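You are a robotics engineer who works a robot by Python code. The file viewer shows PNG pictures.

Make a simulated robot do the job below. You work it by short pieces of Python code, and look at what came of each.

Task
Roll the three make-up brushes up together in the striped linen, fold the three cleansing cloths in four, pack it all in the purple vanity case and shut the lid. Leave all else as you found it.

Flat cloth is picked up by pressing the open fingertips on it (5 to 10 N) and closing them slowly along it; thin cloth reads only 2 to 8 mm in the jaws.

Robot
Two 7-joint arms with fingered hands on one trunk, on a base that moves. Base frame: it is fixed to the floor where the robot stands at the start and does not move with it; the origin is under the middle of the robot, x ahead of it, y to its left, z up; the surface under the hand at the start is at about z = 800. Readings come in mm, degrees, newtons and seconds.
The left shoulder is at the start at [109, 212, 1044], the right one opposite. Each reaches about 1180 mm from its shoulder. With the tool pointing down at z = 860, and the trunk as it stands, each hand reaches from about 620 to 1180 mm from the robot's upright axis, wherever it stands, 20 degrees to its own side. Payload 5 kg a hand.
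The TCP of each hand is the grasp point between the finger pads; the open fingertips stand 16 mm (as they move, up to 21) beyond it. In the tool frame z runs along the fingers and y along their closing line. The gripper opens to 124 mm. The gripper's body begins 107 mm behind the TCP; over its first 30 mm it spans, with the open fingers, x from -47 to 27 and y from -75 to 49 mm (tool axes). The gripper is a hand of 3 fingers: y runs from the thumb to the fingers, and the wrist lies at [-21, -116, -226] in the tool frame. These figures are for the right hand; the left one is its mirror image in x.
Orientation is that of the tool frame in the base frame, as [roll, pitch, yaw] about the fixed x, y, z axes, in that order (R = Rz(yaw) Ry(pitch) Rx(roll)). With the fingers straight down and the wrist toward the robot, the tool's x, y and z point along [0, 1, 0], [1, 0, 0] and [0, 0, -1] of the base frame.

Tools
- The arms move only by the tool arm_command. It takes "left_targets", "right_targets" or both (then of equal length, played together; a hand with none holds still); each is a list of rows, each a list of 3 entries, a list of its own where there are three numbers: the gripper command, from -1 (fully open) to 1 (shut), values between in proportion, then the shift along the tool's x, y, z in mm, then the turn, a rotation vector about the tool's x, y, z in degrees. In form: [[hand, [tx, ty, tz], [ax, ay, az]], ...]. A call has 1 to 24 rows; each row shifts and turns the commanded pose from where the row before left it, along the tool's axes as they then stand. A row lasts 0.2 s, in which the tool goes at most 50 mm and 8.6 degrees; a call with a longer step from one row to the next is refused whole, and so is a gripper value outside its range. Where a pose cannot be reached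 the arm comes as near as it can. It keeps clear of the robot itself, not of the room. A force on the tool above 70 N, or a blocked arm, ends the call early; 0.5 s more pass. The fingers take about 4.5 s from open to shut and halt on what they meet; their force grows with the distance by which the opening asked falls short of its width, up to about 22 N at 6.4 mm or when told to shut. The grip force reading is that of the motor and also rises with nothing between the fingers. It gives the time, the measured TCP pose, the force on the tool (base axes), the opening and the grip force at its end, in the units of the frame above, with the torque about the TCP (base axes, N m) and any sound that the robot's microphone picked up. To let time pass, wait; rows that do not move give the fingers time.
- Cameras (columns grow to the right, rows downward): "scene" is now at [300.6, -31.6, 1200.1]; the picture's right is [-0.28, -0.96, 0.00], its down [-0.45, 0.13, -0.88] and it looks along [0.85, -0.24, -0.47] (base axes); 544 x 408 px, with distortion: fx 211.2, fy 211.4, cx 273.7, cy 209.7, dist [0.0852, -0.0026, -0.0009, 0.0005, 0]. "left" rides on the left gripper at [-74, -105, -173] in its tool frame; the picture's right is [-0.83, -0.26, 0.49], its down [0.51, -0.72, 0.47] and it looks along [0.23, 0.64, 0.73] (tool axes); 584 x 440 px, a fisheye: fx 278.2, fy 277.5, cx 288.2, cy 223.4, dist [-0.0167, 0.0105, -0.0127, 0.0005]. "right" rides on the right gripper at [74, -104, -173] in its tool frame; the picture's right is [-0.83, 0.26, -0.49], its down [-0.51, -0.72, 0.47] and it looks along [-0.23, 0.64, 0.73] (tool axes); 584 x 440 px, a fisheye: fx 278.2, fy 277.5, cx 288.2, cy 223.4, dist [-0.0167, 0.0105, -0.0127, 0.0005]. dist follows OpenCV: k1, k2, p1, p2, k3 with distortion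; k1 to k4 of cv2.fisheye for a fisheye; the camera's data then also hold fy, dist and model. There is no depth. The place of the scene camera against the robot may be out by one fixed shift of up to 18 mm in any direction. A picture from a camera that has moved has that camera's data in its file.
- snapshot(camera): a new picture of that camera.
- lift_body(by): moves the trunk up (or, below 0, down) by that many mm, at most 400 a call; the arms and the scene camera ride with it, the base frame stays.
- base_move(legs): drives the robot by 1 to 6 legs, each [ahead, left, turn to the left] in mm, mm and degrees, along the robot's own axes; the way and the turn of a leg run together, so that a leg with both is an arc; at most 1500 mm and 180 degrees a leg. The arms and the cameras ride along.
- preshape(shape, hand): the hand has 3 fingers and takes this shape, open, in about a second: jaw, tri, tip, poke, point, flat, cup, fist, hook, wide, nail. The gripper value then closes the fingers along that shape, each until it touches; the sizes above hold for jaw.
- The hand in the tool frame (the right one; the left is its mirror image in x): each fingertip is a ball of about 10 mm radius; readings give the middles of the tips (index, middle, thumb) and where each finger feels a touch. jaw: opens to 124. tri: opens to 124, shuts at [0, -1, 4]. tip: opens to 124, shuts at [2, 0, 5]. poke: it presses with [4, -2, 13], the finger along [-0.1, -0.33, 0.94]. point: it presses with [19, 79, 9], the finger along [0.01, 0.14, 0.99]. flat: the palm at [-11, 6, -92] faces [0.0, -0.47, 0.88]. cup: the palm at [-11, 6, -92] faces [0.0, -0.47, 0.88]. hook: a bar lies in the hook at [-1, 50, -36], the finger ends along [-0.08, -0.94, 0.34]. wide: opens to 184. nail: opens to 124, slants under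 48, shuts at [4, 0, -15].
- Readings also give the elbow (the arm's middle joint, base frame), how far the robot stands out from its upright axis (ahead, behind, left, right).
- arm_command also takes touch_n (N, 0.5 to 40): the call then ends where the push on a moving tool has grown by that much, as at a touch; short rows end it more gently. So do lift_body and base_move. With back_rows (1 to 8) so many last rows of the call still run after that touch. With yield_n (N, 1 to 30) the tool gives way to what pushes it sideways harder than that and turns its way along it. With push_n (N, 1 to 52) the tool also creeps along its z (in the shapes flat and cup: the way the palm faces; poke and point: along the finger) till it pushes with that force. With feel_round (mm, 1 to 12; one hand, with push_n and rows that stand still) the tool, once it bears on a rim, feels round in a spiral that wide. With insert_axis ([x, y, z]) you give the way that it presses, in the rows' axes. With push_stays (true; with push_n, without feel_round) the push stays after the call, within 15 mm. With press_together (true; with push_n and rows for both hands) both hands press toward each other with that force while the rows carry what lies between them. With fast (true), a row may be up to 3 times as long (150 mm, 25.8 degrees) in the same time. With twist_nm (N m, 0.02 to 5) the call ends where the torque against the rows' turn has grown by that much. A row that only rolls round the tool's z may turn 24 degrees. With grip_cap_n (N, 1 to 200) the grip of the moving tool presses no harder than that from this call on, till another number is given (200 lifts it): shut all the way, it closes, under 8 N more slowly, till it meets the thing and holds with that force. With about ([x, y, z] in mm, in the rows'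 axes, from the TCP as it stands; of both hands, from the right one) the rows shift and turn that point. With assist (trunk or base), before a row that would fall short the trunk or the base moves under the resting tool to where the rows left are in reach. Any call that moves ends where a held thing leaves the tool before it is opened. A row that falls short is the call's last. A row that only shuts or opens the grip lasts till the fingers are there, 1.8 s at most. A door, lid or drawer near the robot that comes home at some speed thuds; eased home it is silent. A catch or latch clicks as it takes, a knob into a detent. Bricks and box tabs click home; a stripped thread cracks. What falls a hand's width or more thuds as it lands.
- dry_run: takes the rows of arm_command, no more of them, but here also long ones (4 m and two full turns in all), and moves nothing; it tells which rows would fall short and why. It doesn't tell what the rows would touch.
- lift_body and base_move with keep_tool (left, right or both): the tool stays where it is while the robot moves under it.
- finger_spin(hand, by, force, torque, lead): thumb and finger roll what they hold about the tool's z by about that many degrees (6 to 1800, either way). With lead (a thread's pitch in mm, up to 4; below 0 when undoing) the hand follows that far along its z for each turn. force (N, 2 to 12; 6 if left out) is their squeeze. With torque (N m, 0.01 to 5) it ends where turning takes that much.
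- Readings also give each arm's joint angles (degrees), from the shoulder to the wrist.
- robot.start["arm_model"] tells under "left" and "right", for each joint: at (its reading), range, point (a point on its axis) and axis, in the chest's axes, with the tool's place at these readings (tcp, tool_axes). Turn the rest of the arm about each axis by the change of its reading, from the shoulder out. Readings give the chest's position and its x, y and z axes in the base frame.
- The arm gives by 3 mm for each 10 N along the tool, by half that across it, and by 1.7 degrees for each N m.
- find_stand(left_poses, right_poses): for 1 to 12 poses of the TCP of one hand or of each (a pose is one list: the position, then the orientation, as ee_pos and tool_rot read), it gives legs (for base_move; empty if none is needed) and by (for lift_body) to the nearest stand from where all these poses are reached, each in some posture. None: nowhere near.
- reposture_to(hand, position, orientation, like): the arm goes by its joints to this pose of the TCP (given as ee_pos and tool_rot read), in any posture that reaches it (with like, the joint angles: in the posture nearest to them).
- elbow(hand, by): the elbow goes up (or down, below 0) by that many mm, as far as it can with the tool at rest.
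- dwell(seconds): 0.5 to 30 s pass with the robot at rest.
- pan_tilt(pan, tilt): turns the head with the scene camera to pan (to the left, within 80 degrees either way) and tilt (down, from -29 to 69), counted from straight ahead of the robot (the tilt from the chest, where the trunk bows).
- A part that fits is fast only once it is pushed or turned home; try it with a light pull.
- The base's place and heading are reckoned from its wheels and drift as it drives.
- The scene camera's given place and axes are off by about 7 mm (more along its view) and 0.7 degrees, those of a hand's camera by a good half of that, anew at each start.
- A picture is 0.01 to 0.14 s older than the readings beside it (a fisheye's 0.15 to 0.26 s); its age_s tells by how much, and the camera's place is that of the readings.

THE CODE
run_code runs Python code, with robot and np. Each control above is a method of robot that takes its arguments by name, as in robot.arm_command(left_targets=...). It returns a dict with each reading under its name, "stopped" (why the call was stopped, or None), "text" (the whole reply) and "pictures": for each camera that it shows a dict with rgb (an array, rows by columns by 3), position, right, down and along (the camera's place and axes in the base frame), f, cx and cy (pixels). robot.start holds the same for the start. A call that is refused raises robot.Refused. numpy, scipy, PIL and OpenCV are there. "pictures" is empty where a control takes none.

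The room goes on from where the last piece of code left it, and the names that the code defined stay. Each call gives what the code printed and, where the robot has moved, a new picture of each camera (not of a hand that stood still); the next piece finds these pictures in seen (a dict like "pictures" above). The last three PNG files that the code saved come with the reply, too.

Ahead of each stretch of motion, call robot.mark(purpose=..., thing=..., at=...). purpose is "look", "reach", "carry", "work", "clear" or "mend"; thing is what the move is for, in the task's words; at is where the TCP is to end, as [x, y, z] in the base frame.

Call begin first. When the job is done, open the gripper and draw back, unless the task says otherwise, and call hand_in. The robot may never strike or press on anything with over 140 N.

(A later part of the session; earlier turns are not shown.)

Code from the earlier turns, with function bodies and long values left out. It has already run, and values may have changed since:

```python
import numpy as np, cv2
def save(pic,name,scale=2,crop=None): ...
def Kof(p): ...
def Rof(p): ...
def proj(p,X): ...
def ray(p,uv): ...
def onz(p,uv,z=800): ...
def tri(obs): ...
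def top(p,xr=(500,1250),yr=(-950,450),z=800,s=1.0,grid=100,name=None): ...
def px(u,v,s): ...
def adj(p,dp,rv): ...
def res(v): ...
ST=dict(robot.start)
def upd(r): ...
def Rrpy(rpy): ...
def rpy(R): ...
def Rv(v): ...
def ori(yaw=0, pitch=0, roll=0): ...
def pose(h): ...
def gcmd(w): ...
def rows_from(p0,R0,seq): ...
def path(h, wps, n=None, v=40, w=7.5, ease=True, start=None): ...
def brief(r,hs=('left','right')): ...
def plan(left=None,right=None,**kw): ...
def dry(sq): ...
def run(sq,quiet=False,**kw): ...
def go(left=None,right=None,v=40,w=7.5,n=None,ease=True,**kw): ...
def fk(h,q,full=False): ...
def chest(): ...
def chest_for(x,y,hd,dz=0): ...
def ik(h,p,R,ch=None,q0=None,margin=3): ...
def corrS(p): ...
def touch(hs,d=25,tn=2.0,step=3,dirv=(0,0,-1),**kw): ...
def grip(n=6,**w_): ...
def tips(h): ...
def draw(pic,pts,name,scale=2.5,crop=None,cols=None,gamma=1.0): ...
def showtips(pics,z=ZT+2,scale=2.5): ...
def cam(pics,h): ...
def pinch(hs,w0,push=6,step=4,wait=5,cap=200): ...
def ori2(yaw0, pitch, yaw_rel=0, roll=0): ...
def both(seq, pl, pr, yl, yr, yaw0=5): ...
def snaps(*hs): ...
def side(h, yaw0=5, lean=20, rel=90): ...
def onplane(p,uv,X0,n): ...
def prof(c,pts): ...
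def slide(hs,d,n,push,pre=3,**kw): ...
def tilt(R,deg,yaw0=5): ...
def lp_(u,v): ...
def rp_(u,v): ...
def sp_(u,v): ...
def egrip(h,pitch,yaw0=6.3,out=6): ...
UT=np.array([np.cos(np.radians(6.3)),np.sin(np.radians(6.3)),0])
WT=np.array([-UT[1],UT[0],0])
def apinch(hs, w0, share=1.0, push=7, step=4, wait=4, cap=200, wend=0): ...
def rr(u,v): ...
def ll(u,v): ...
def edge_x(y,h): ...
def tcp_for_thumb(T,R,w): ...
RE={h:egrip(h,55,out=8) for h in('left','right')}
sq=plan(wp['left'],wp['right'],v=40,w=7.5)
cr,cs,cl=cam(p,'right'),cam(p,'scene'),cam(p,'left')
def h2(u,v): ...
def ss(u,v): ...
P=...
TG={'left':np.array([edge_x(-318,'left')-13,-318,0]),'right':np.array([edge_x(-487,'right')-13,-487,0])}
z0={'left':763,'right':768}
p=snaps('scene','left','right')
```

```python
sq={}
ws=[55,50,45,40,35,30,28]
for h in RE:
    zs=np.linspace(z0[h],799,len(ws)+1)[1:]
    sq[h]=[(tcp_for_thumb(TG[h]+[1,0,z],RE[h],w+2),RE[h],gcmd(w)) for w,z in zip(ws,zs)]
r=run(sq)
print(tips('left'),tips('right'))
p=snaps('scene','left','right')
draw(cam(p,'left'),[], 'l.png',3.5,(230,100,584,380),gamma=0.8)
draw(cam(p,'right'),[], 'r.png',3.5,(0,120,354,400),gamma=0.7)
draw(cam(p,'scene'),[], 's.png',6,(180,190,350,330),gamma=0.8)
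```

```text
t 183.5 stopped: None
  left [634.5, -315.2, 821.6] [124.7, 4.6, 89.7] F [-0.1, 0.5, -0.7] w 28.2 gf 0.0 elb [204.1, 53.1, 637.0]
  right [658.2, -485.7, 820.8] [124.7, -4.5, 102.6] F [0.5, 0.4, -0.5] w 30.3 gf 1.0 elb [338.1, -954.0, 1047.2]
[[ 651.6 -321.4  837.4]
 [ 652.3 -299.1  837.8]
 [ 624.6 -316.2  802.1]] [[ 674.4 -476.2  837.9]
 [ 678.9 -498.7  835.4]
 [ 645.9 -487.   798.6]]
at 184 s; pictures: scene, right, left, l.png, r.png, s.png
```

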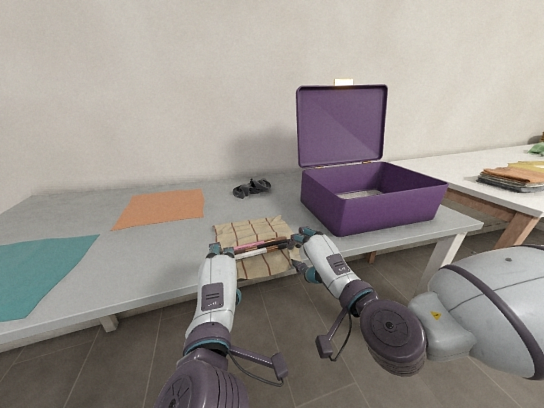

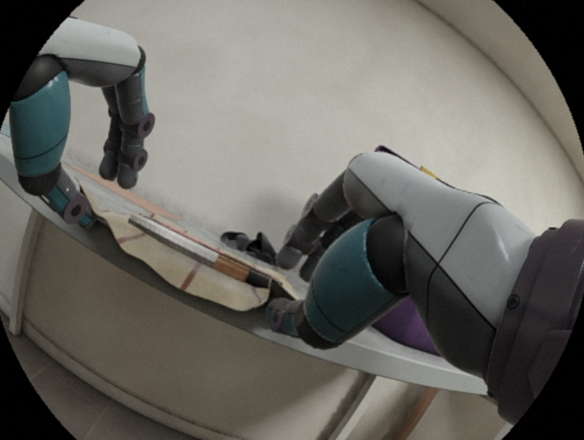

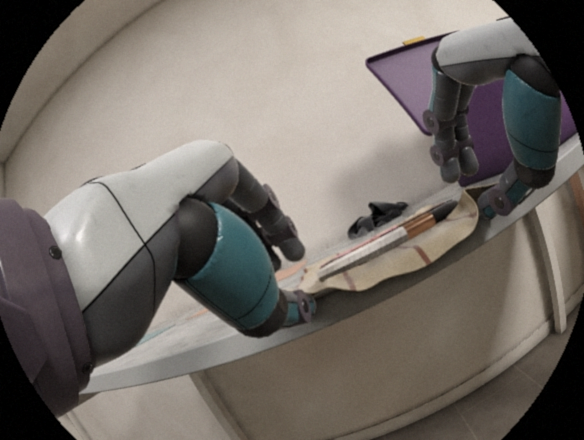

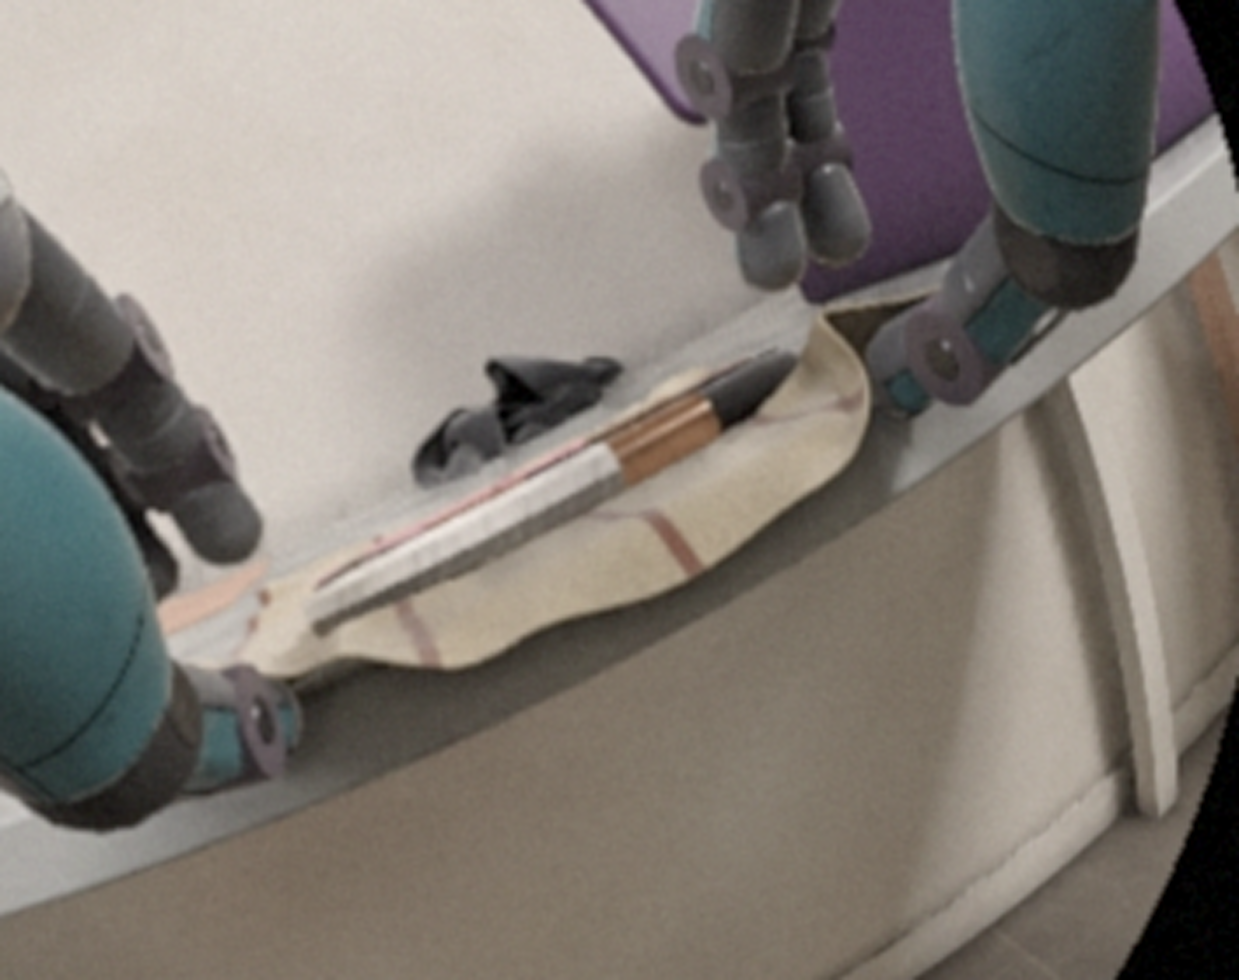

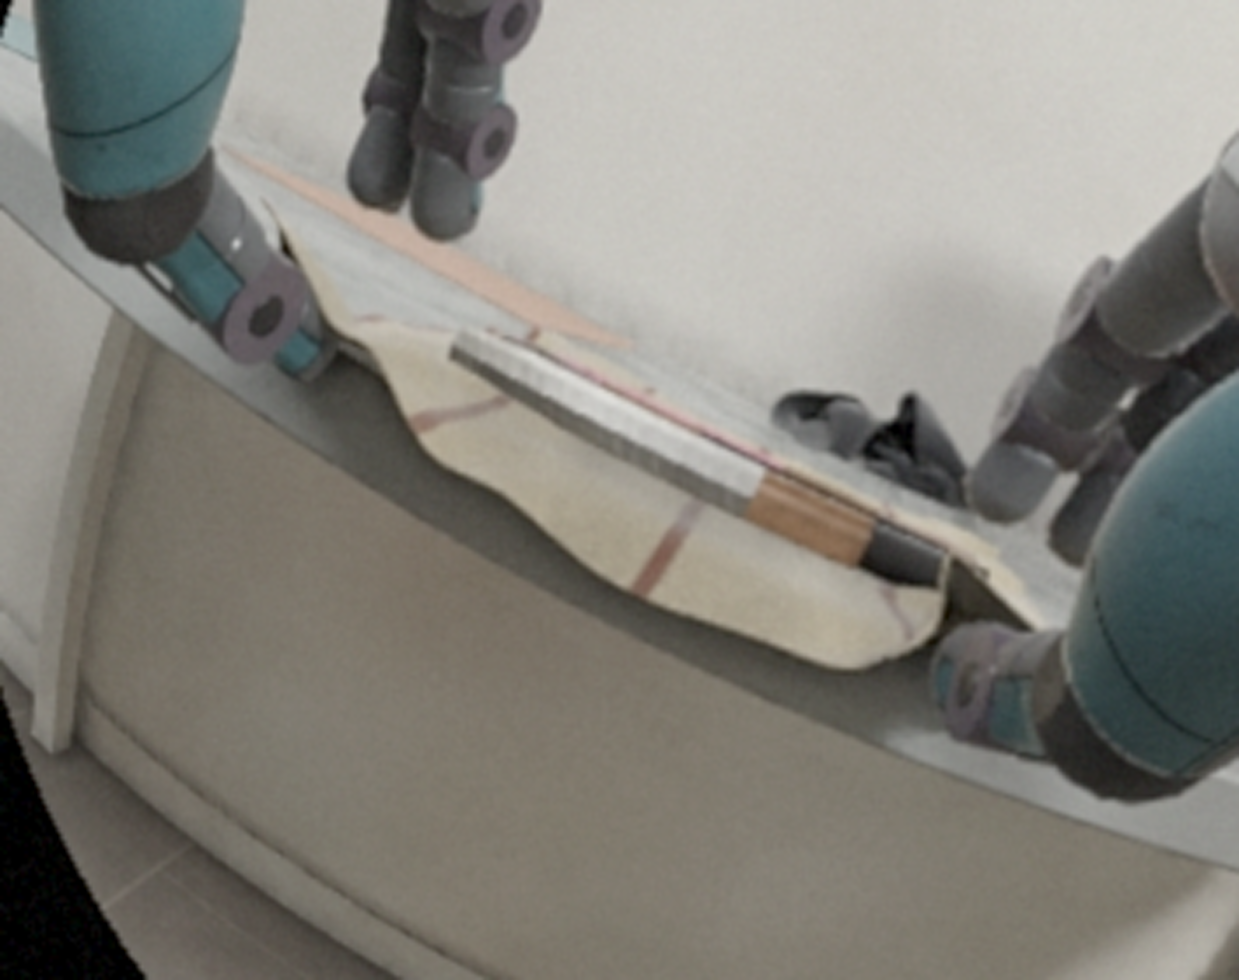

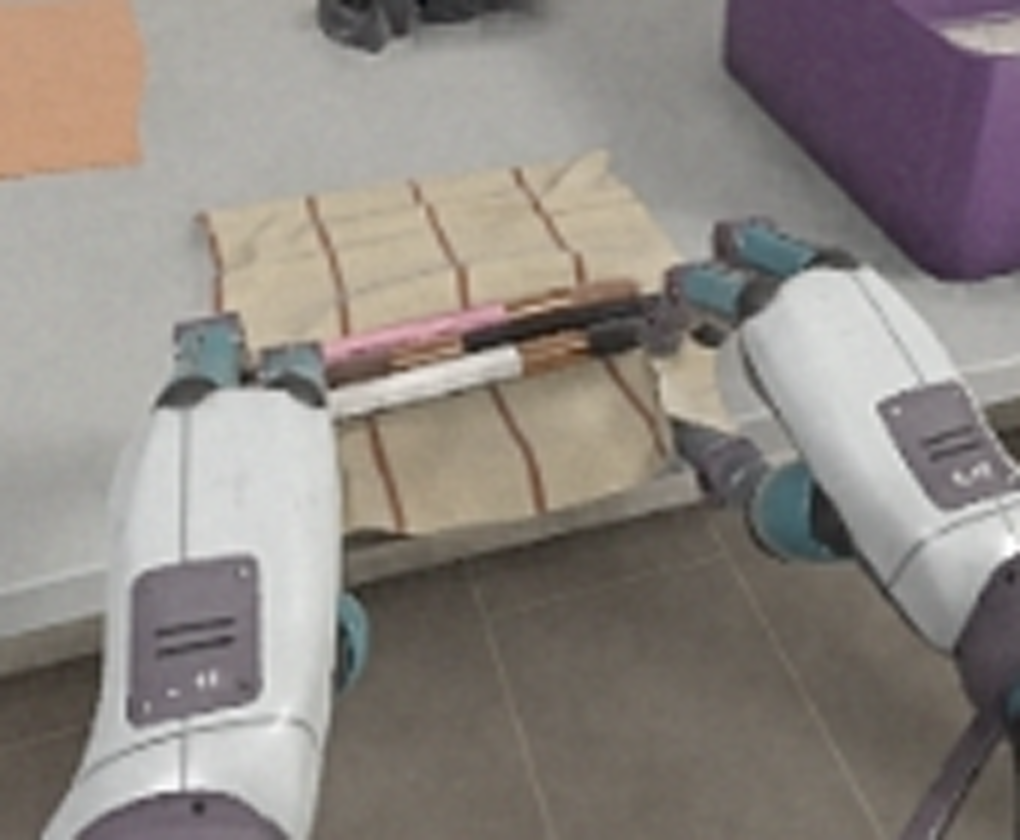

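```python
sq={}
ws=[23,18,13,8,0,0,0]
for h in RE:
    fw={'left':1.5,'right':4}[h]; zz={'left':801,'right':803}[h]
    sq[h]=[(tcp_for_thumb(TG[h]+[fw,0,zz],RE[h],max(w,-6)+1),RE[h],gcmd(w)) for w in ws]
r=run(sq)
for h in RE: print(r[h+'_fingertips'],r.get(h+'_touch'))
print(tips('left'),tips('right'))
p=snaps('scene','left','right')
draw(cam(p,'left'),[], 'l.png',3.5,(230,100,584,380),gamma=0.8)
draw(cam(p,'right'),[], 'r.png',3.5,(0,120,354,400),gamma=0.7)
draw(cam(p,'scene'),[], 's.png',6,(180,190,350,330),gamma=0.8)
```

```text
t 185.8 stopped: None
  left [626.5, -317.9, 810.8] [125.2, 4.5, 89.8] F [-0.4, 0.5, -0.4] w 0.0 gf 12.5 elb [196.0, 54.0, 633.8]
  right [653.5, -487.6, 813.7] [124.7, -4.5, 103.2] F [0.3, 0.2, -0.3] w 9.1 gf 0.1 elb [335.1, -956.1, 1043.9]
[[-8.9, 6.9, 6.3], [14.4, 5.5, 4.9], [1.5, -10.1, 5.1]] None
[[8.6, 13.4, 4.7], [-14.6, 12.8, 4.3], [-0.5, -13.7, 3.0]] None
[[ 635.6 -326.6  813.5]
 [ 633.7 -303.4  811.3]
 [ 624.8 -317.3  799.5]] [[ 662.9 -477.3  822.7]
 [ 667.5 -499.9  820.6]
 [ 648.2 -488.3  800.7]]
at 187 s; pictures: scene, right, left, l.png, r.png, s.png
```

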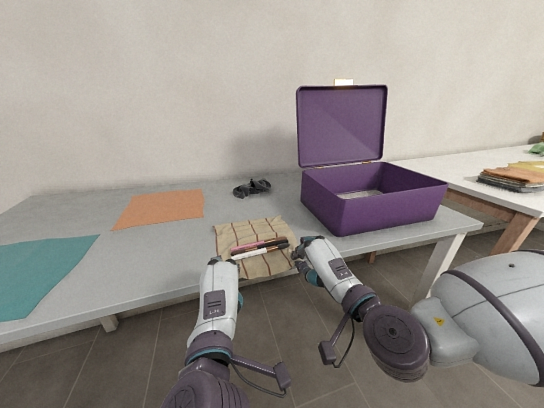

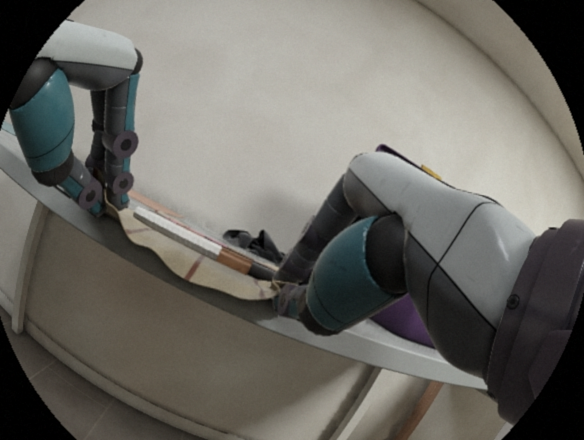

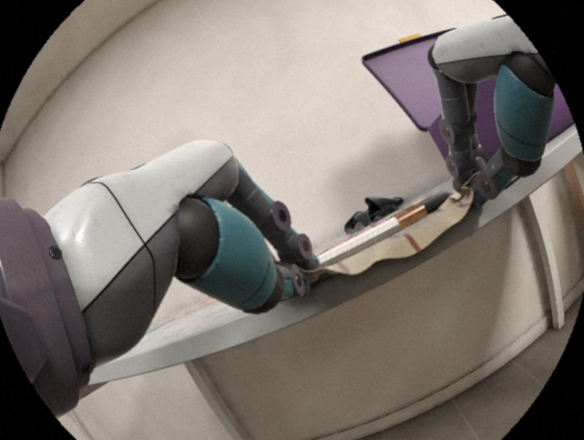

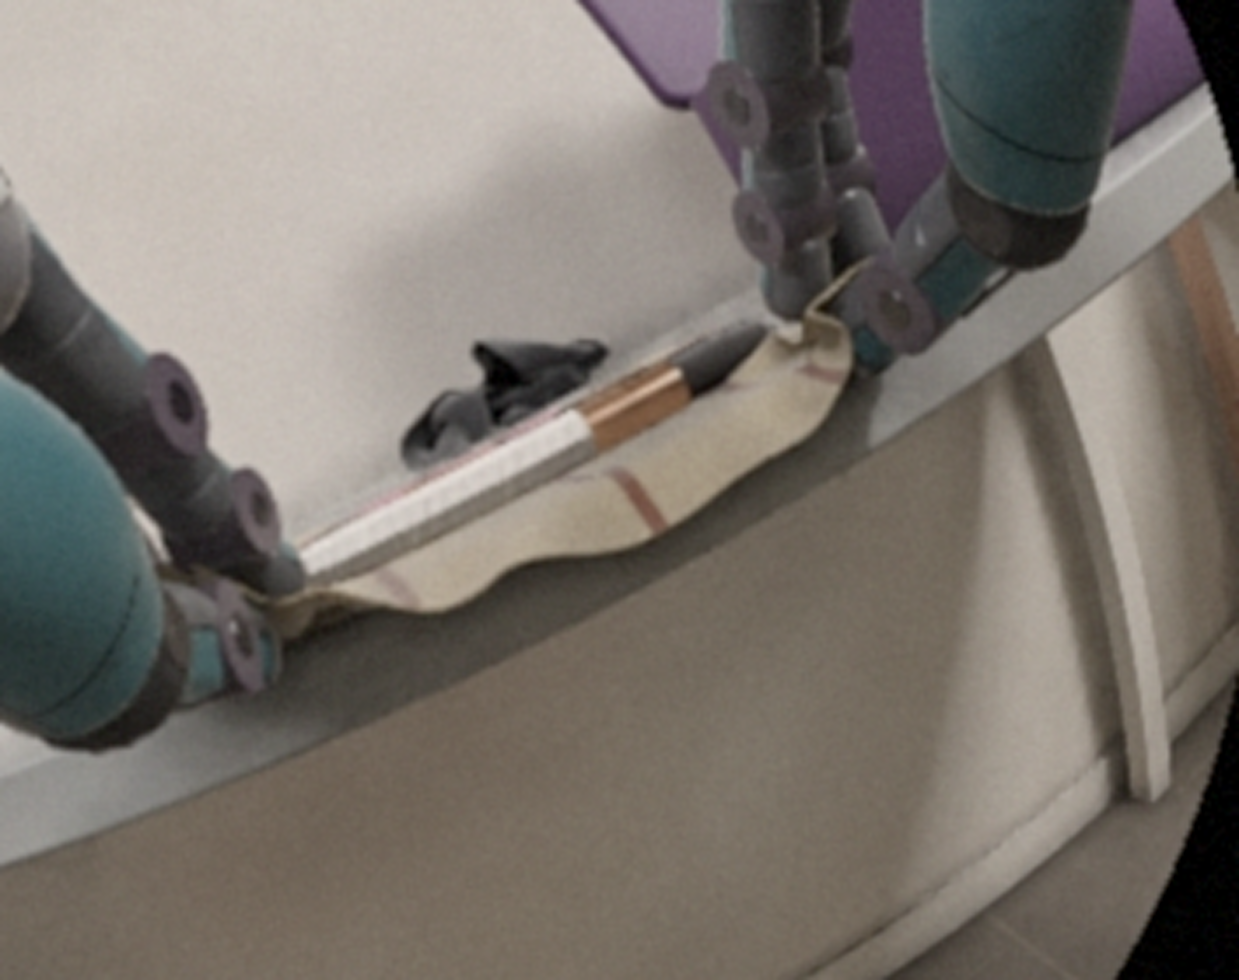

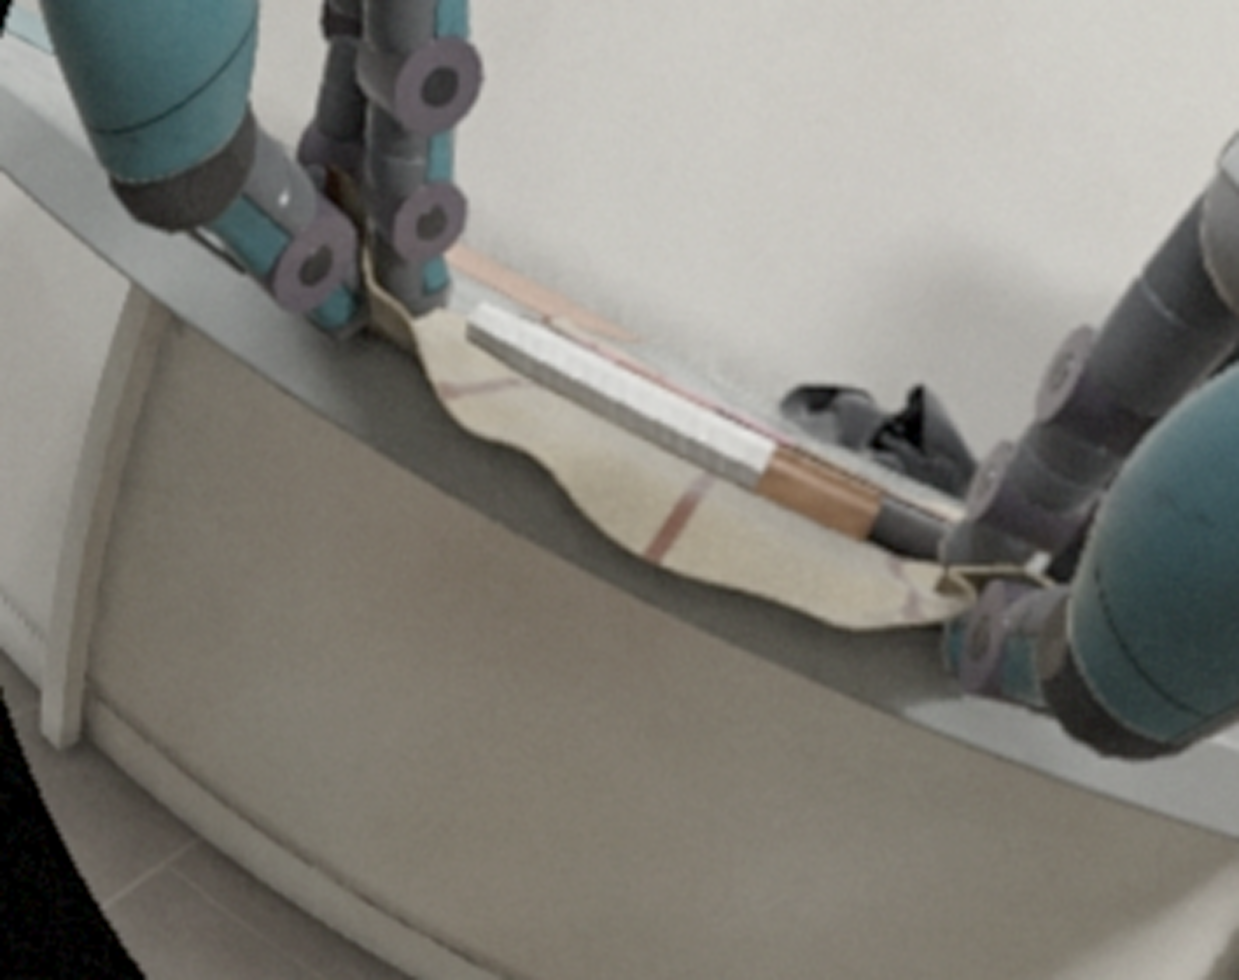

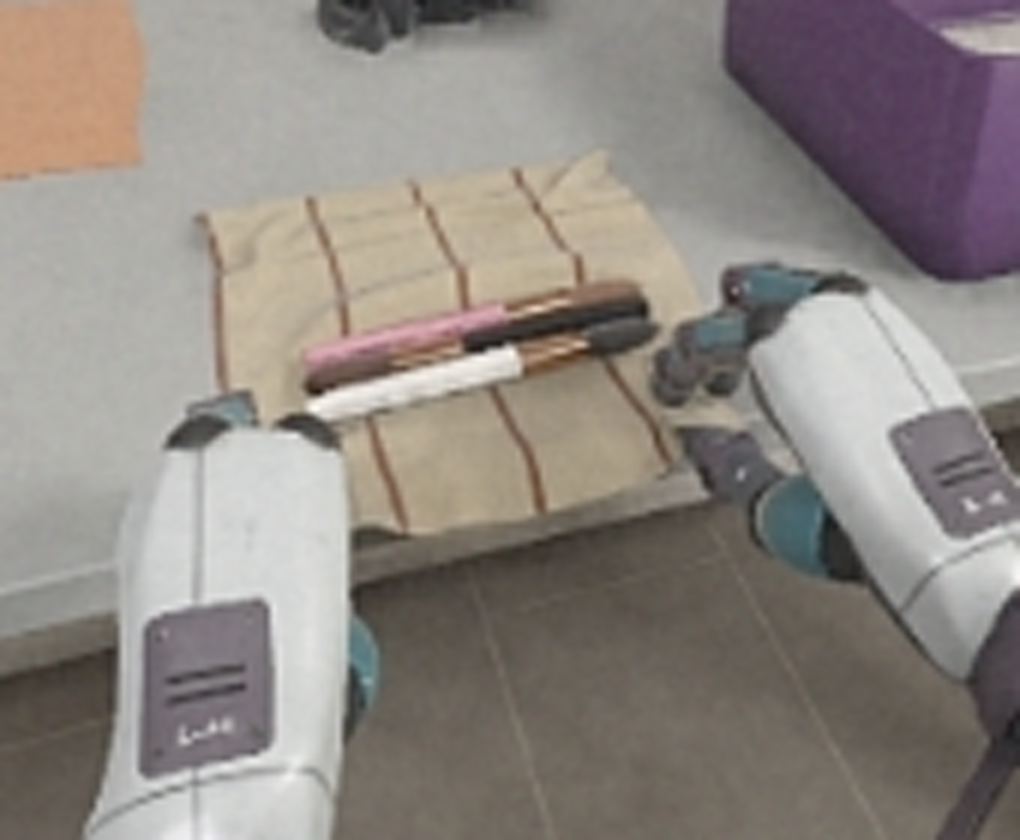

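```python
r=grip(n=2,left=0,right=0)
for h in RE: print(r[h+'_fingertips'],r.get(h+'_touch'))
print(tips('left'),tips('right'))
p=snaps('scene','left','right')
draw(cam(p,'left'),[], 'l.png',3.5,(230,100,584,380),gamma=0.8)
draw(cam(p,'right'),[], 'r.png',3.5,(0,120,354,400),gamma=0.7)
```

```text
t 188.4 stopped: None
  left [626.4, -317.8, 811.0] [125.2, 4.5, 89.7] F [-0.3, 0.2, -0.7] w 0.0 gf 21.5 elb [196.0, 54.1, 634.8]
  right [652.6, -487.3, 814.0] [124.8, -4.5, 103.2] F [-0.6, 0.4, 0.4] w 0.0 gf 4.3 elb [335.1, -956.1, 1043.9]
[[-14.4, 3.8, 4.8], [16.3, 1.7, 3.3], [-1.0, -5.9, 3.7]] None
[[9.4, 4.4, 4.6], [-14.4, 2.5, 4.0], [-1.9, -12.3, 3.8]] [None, None, [-4.7, -11.2, 13.7]]
[[ 632.4 -332.2  812.5]
 [ 630.2 -301.6  809.2]
 [ 626.  -319.3  804.1]] [[ 656.6 -476.8  815.7]
 [ 660.5 -500.2  812.6]
 [ 649.  -489.1  801.6]]
at 188 s; pictures: scene, l.png, r.png
```

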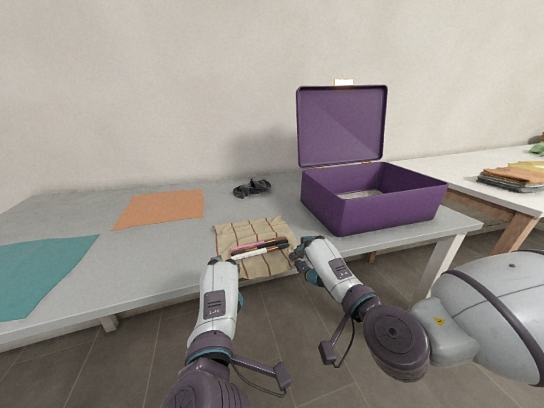

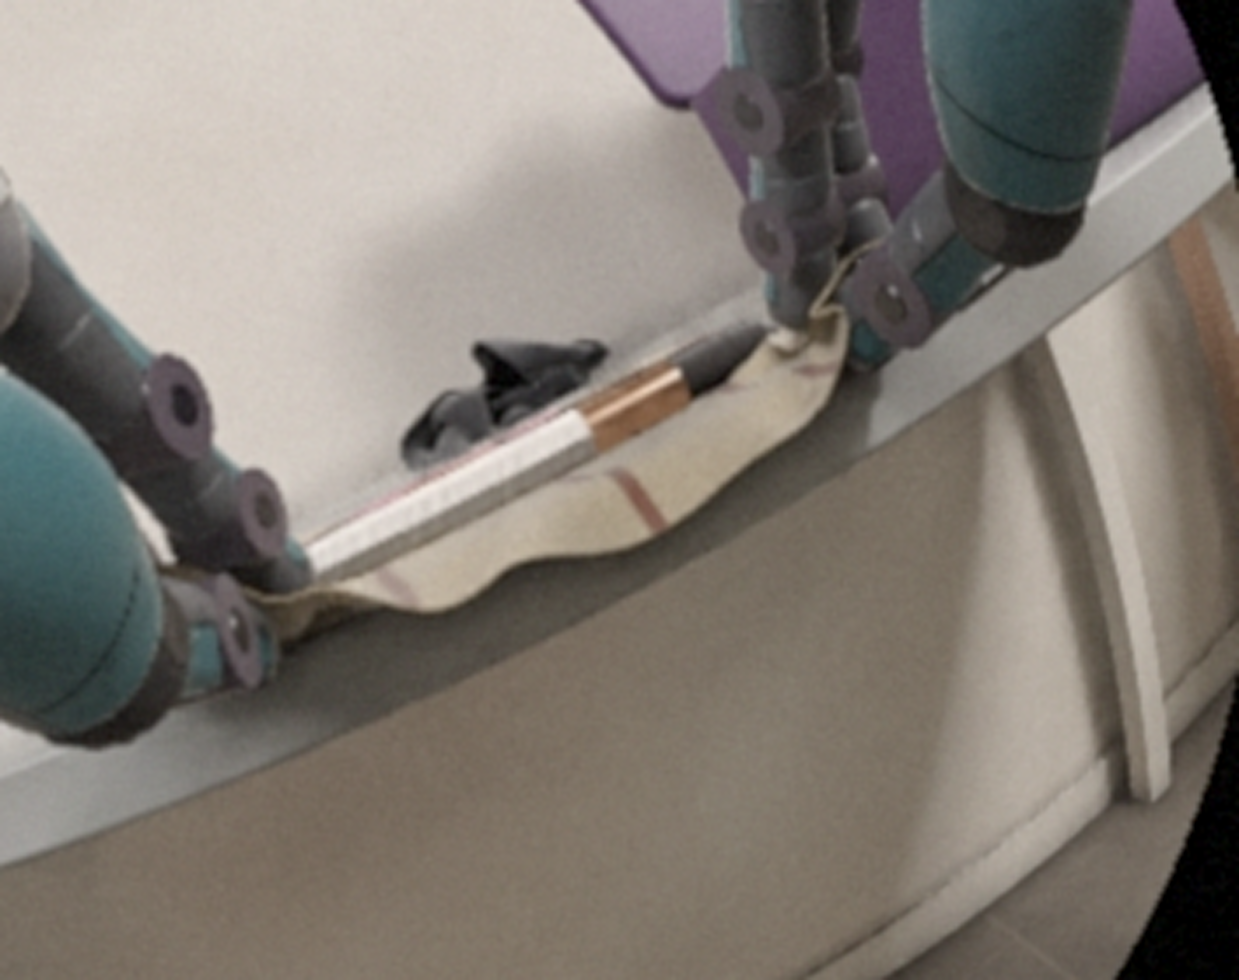

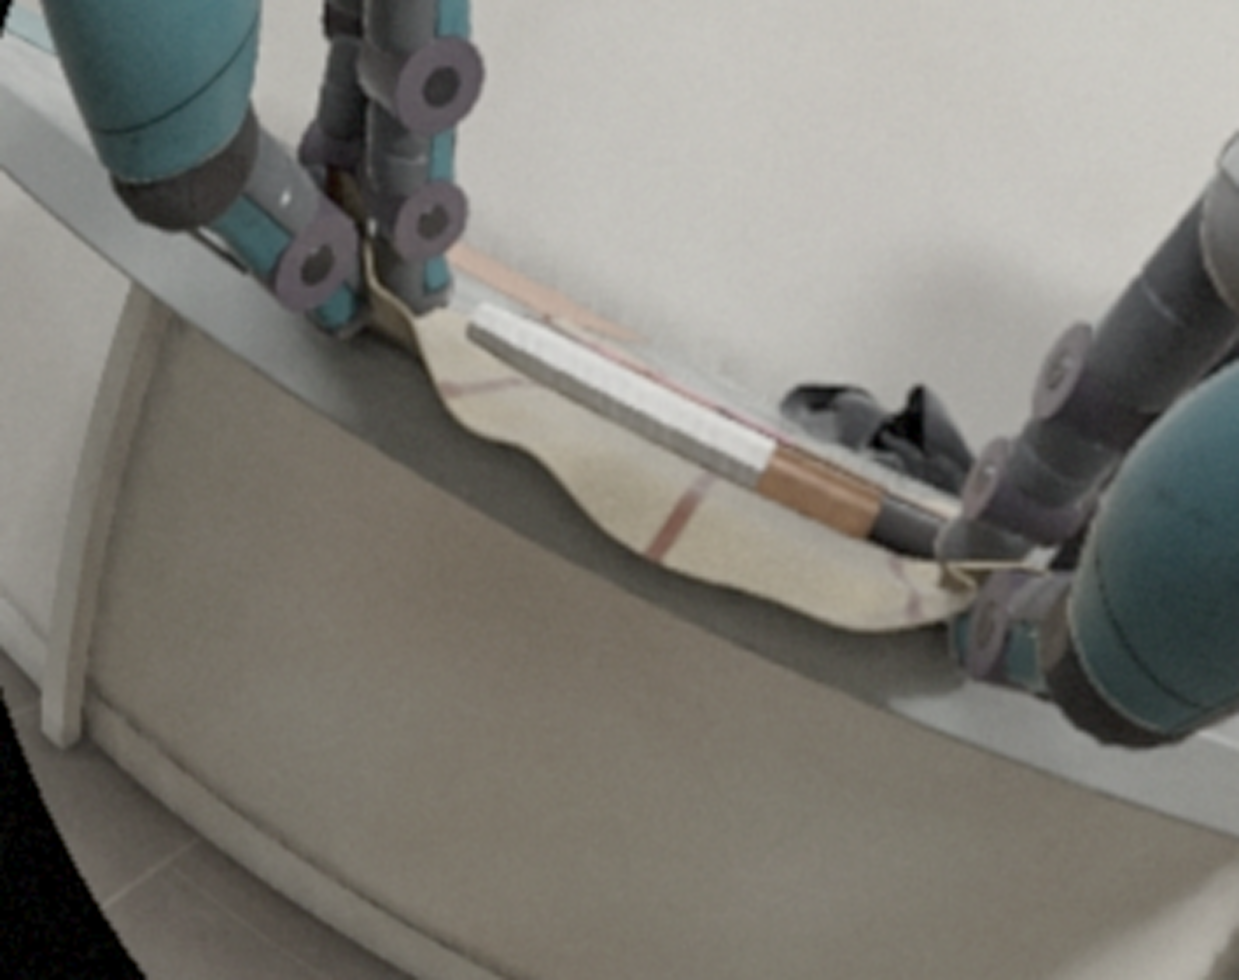

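```python
robot.mark(purpose='work',thing='striped linen',at=[735,-400,832])
W0={'left':np.array([685.,-312,797]),'right':np.array([717.,-483,797])}
def fl(h,u,z,pitch,spread=3):
    s=1 if h=='left' else -1
    R_=egrip(h,pitch,out=8)
    return (W0[h]+UT*u+WT*s*spread+[0,0,z]-R_[:,2]*4,R_)
for h in W0: print(fl(h,-58,11,55,0)[0],pose(h)[0])
wp={h:[fl(h,-56,24,50,1),fl(h,-43,43,35,3),fl(h,-10,55,10,4)] for h in W0}
sq=plan(wp['left'],wp['right'],v=15,w=6)
print(len(sq['left']))
d=dry(sq)
```

```text
[ 624.1 -318.2  810.3] [ 626.4 -317.8  811. ]
[ 656.2 -490.3  810.3] [ 652.6 -487.3  814. ]
9
every row is in reach
left fingertips at the last pose, as now bent (base frame): [[681.0, -323.0, 854.0], [676.0, -293.0, 851.0], [669.0, -310.0, 852.0]]
right fingertips at the last pose, as now bent (base frame): [[711.0, -479.0, 852.0], [713.0, -503.0, 850.0], [696.0, -491.0, 849.0]]
at 188 s; pictures: scene
```

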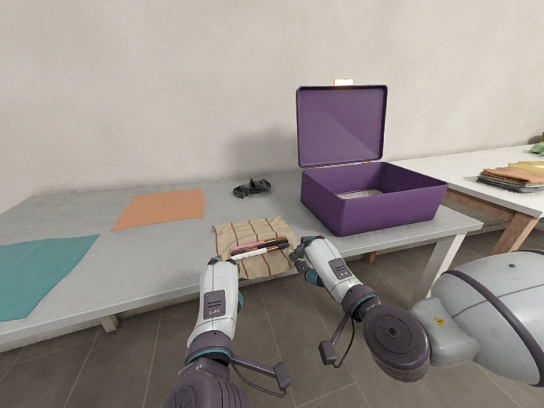

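```python
r=run(sq)
for h in RE: print(r[h+'_fingertips'],r.get(h+'_touch'))
p=snaps('scene','left','right')
draw(cam(p,'left'),[], 'l.png',3.5,(230,100,584,380),gamma=0.8)
draw(cam(p,'right'),[], 'r.png',3.5,(0,120,354,400),gamma=0.7)
draw(cam(p,'scene'),[], 's.png',6,(180,170,350,310),gamma=0.8)
```

```text
t 190.7 stopped: None
  left [674.1, -308.8, 856.4] [169.7, 7.9, 94.8] F [0.1, 0.7, 0.0] w 0.0 gf 22.0 elb [369.1, -20.9, 719.2]
  right [707.4, -488.6, 855.3] [170.0, -8.1, 97.6] F [-0.2, -0.1, -0.2] w 0.0 gf 9.9 elb [348.1, -921.1, 1187.8]
[[-14.4, 3.8, 4.8], [15.5, 3.1, 4.2], [0.5, -4.5, 3.2]] None
[[9.5, 2.3, 4.9], [-14.4, 0.8, 3.3], [-1.9, -12.3, 3.8]] None
at 192 s; pictures: scene, right, left, l.png, r.png, s.png
```

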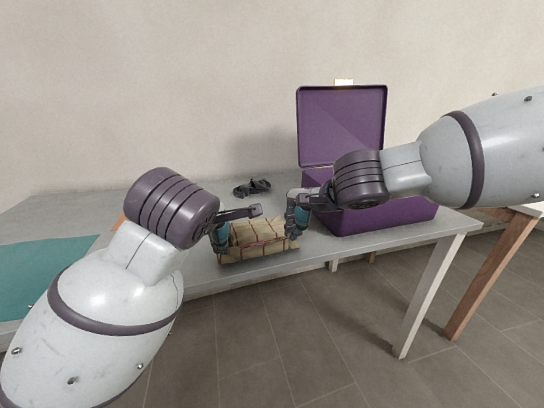

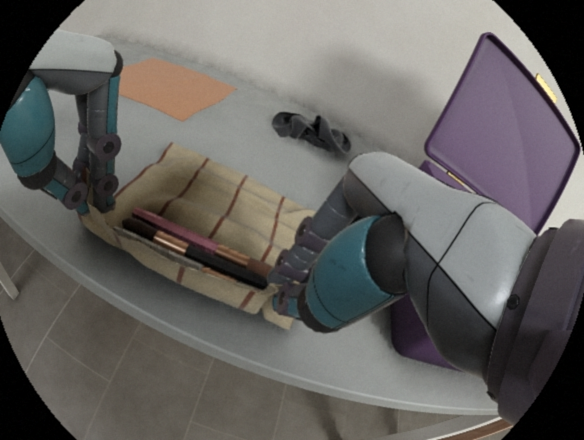

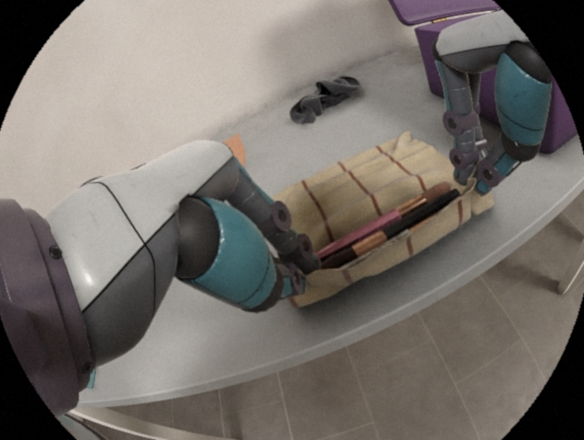

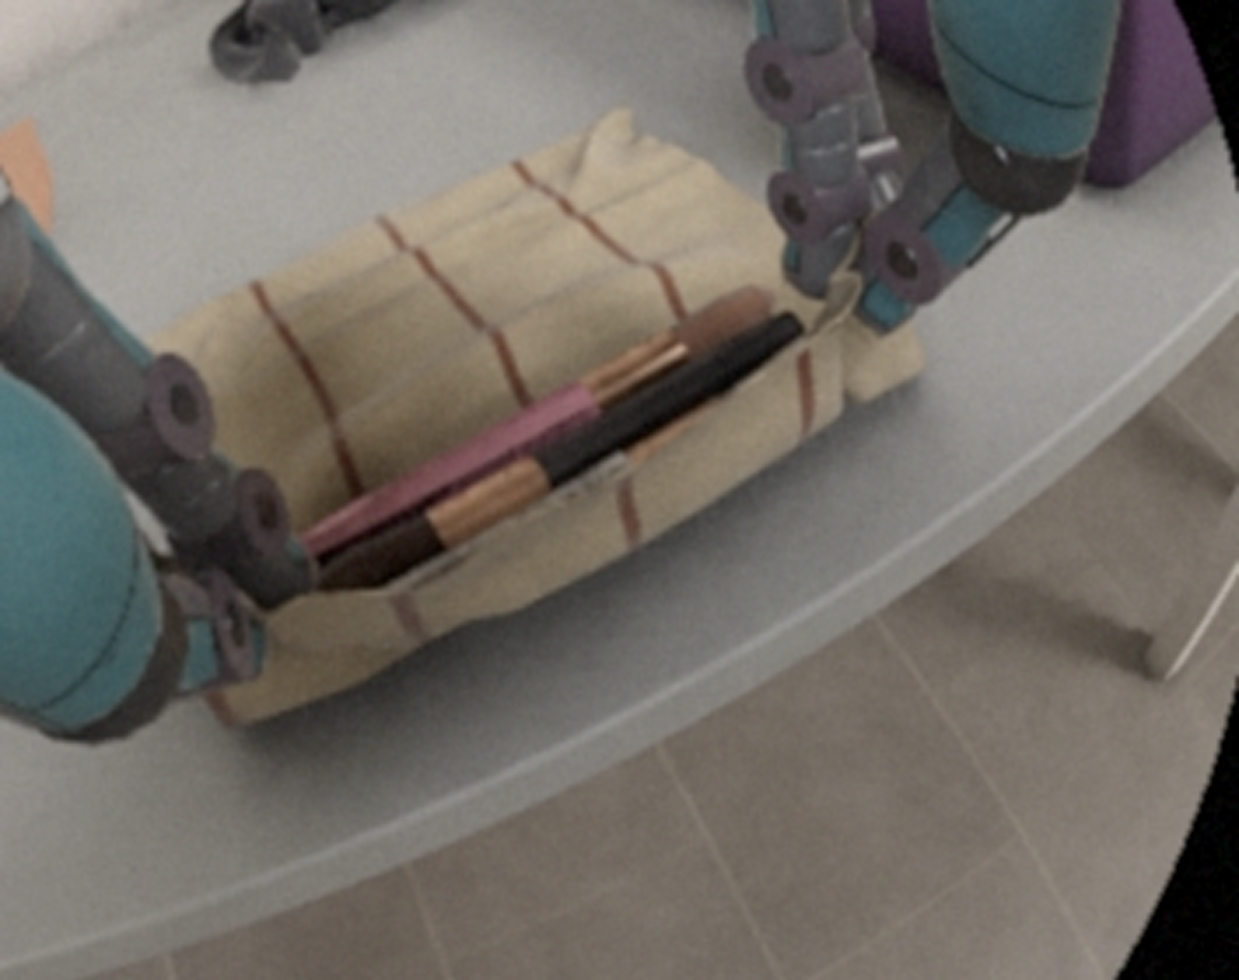

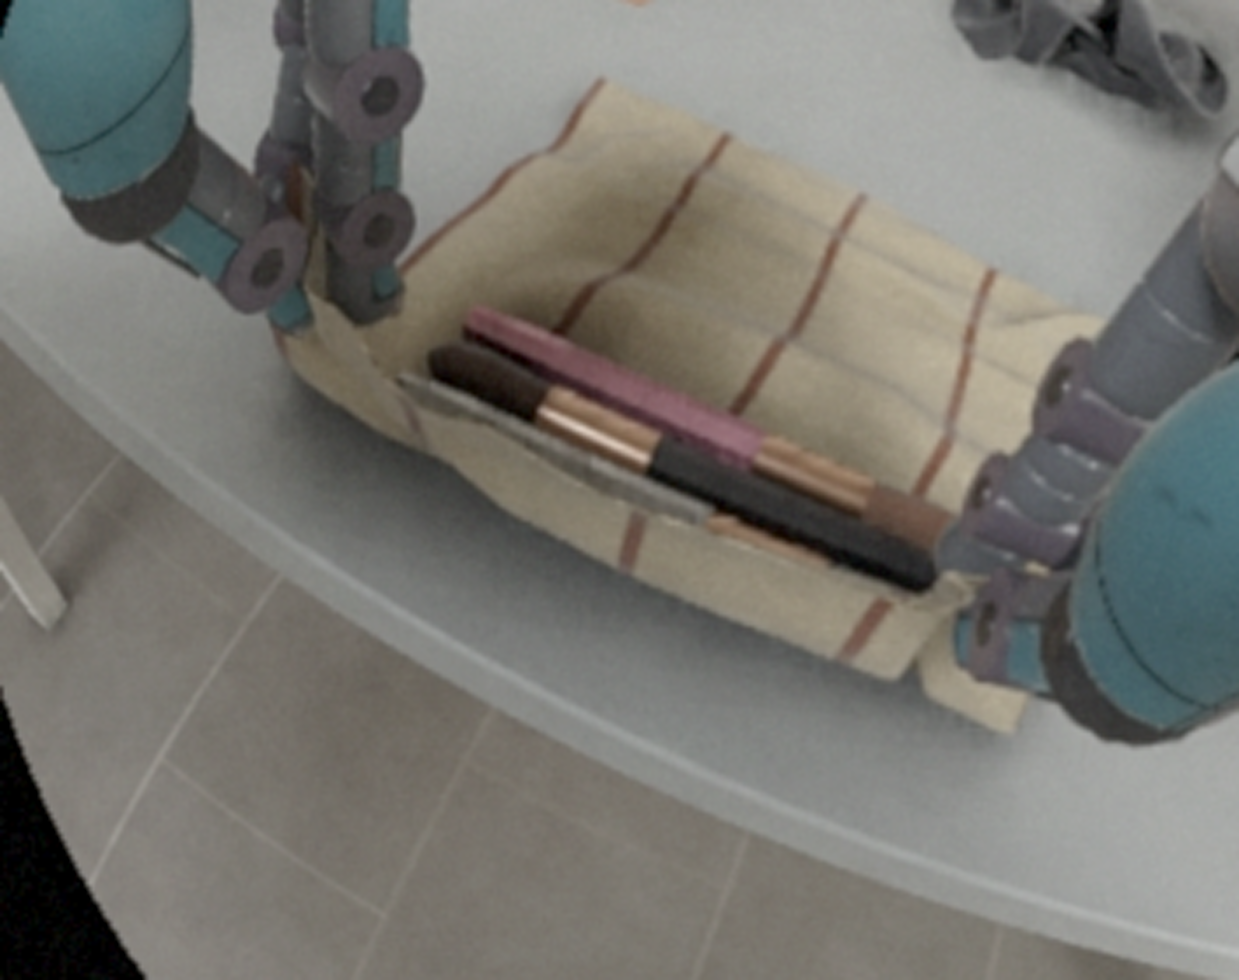

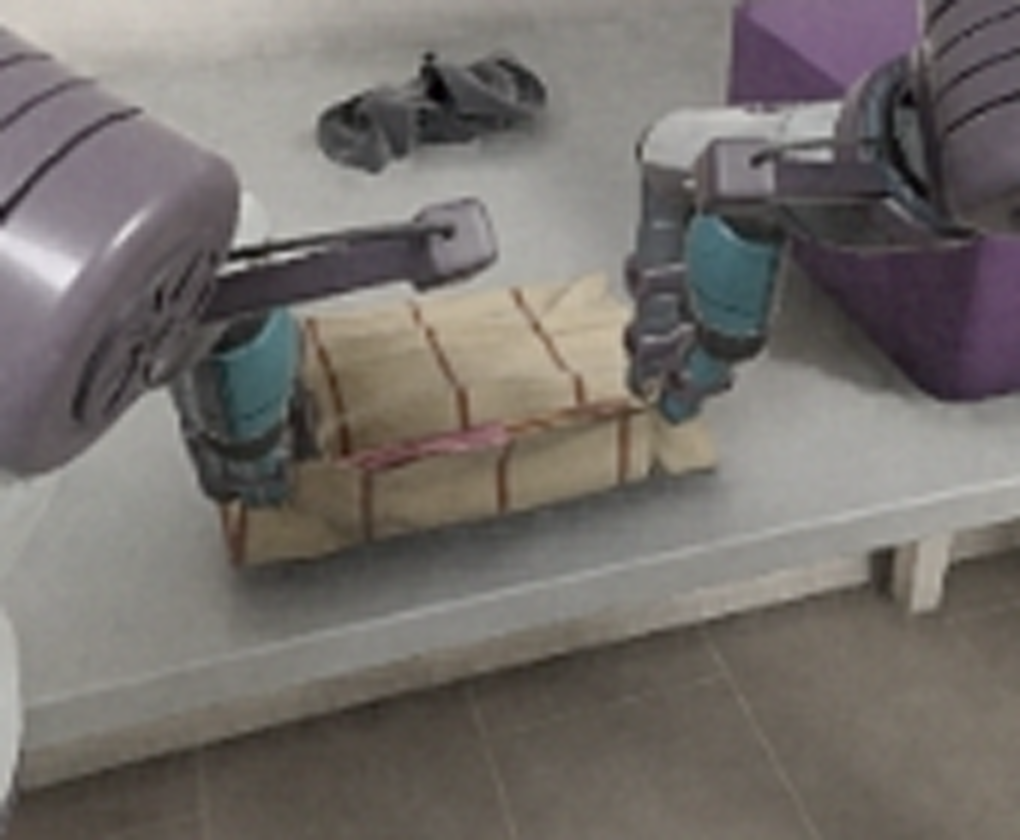

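```python
cr,cs,cl=cam(p,'right'),cam(p,'scene'),cam(p,'left')
print('s3 top',tri([(cr,(640/3.5-.5,120+508/3.5-.5)),(cl,(230+622/3.5-.5,100+478/3.5-.5)),(cs,(180+505/6-.5,170+447/6-.5))]))
wp={h:[fl(h,20,50,-10,5),fl(h,43,35,-25,5)] for h in W0}
sq=plan(wp['left'],wp['right'],v=14,w=6)
r=run(sq)
for h in RE: print(r[h+'_fingertips'],r.get(h+'_touch'))
print(tips('left'),tips('right'))
p=snaps('scene','left','right')
draw(cam(p,'left'),[], 'l.png',3.5,(230,100,584,380),gamma=0.8)
draw(cam(p,'right'),[], 'r.png',3.5,(0,120,354,400),gamma=0.7)
draw(cam(p,'scene'),[], 's.png',6,(180,170,350,310),gamma=0.8)
```

```text
s3 top (array([ 676.2, -410.2,  849.1]), [0.6, 2.1, 1.7])
t 194.4 stopped: None
  left [728.9, -301.0, 834.8] [-154.8, 7.2, 99.7] F [-0.3, 0.2, 0.3] w 0.0 gf 22.4 elb [447.0, 19.1, 852.1]
  right [762.6, -483.8, 835.3] [-154.8, -7.3, 92.9] F [-0.9, 0.0, -0.6] w 0.0 gf 9.3 elb [438.9, -819.0, 1209.8]
[[-14.4, 3.8, 4.8], [15.5, 3.1, 4.2], [-0.4, -3.1, 3.1]] None
[[9.5, 2.3, 4.9], [-15.9, 0.9, 3.4], [-1.0, -12.6, 2.9]] None
[[ 732.8 -315.6  830.7]
 [ 727.4 -286.3  827.8]
 [ 724.9 -302.3  833.4]] [[ 762.1 -473.7  831.1]
 [ 762.7 -499.1  829.8]
 [ 750.  -485.8  837.9]]
at 195 s; pictures: scene, right, left, l.png, r.png, s.png
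```

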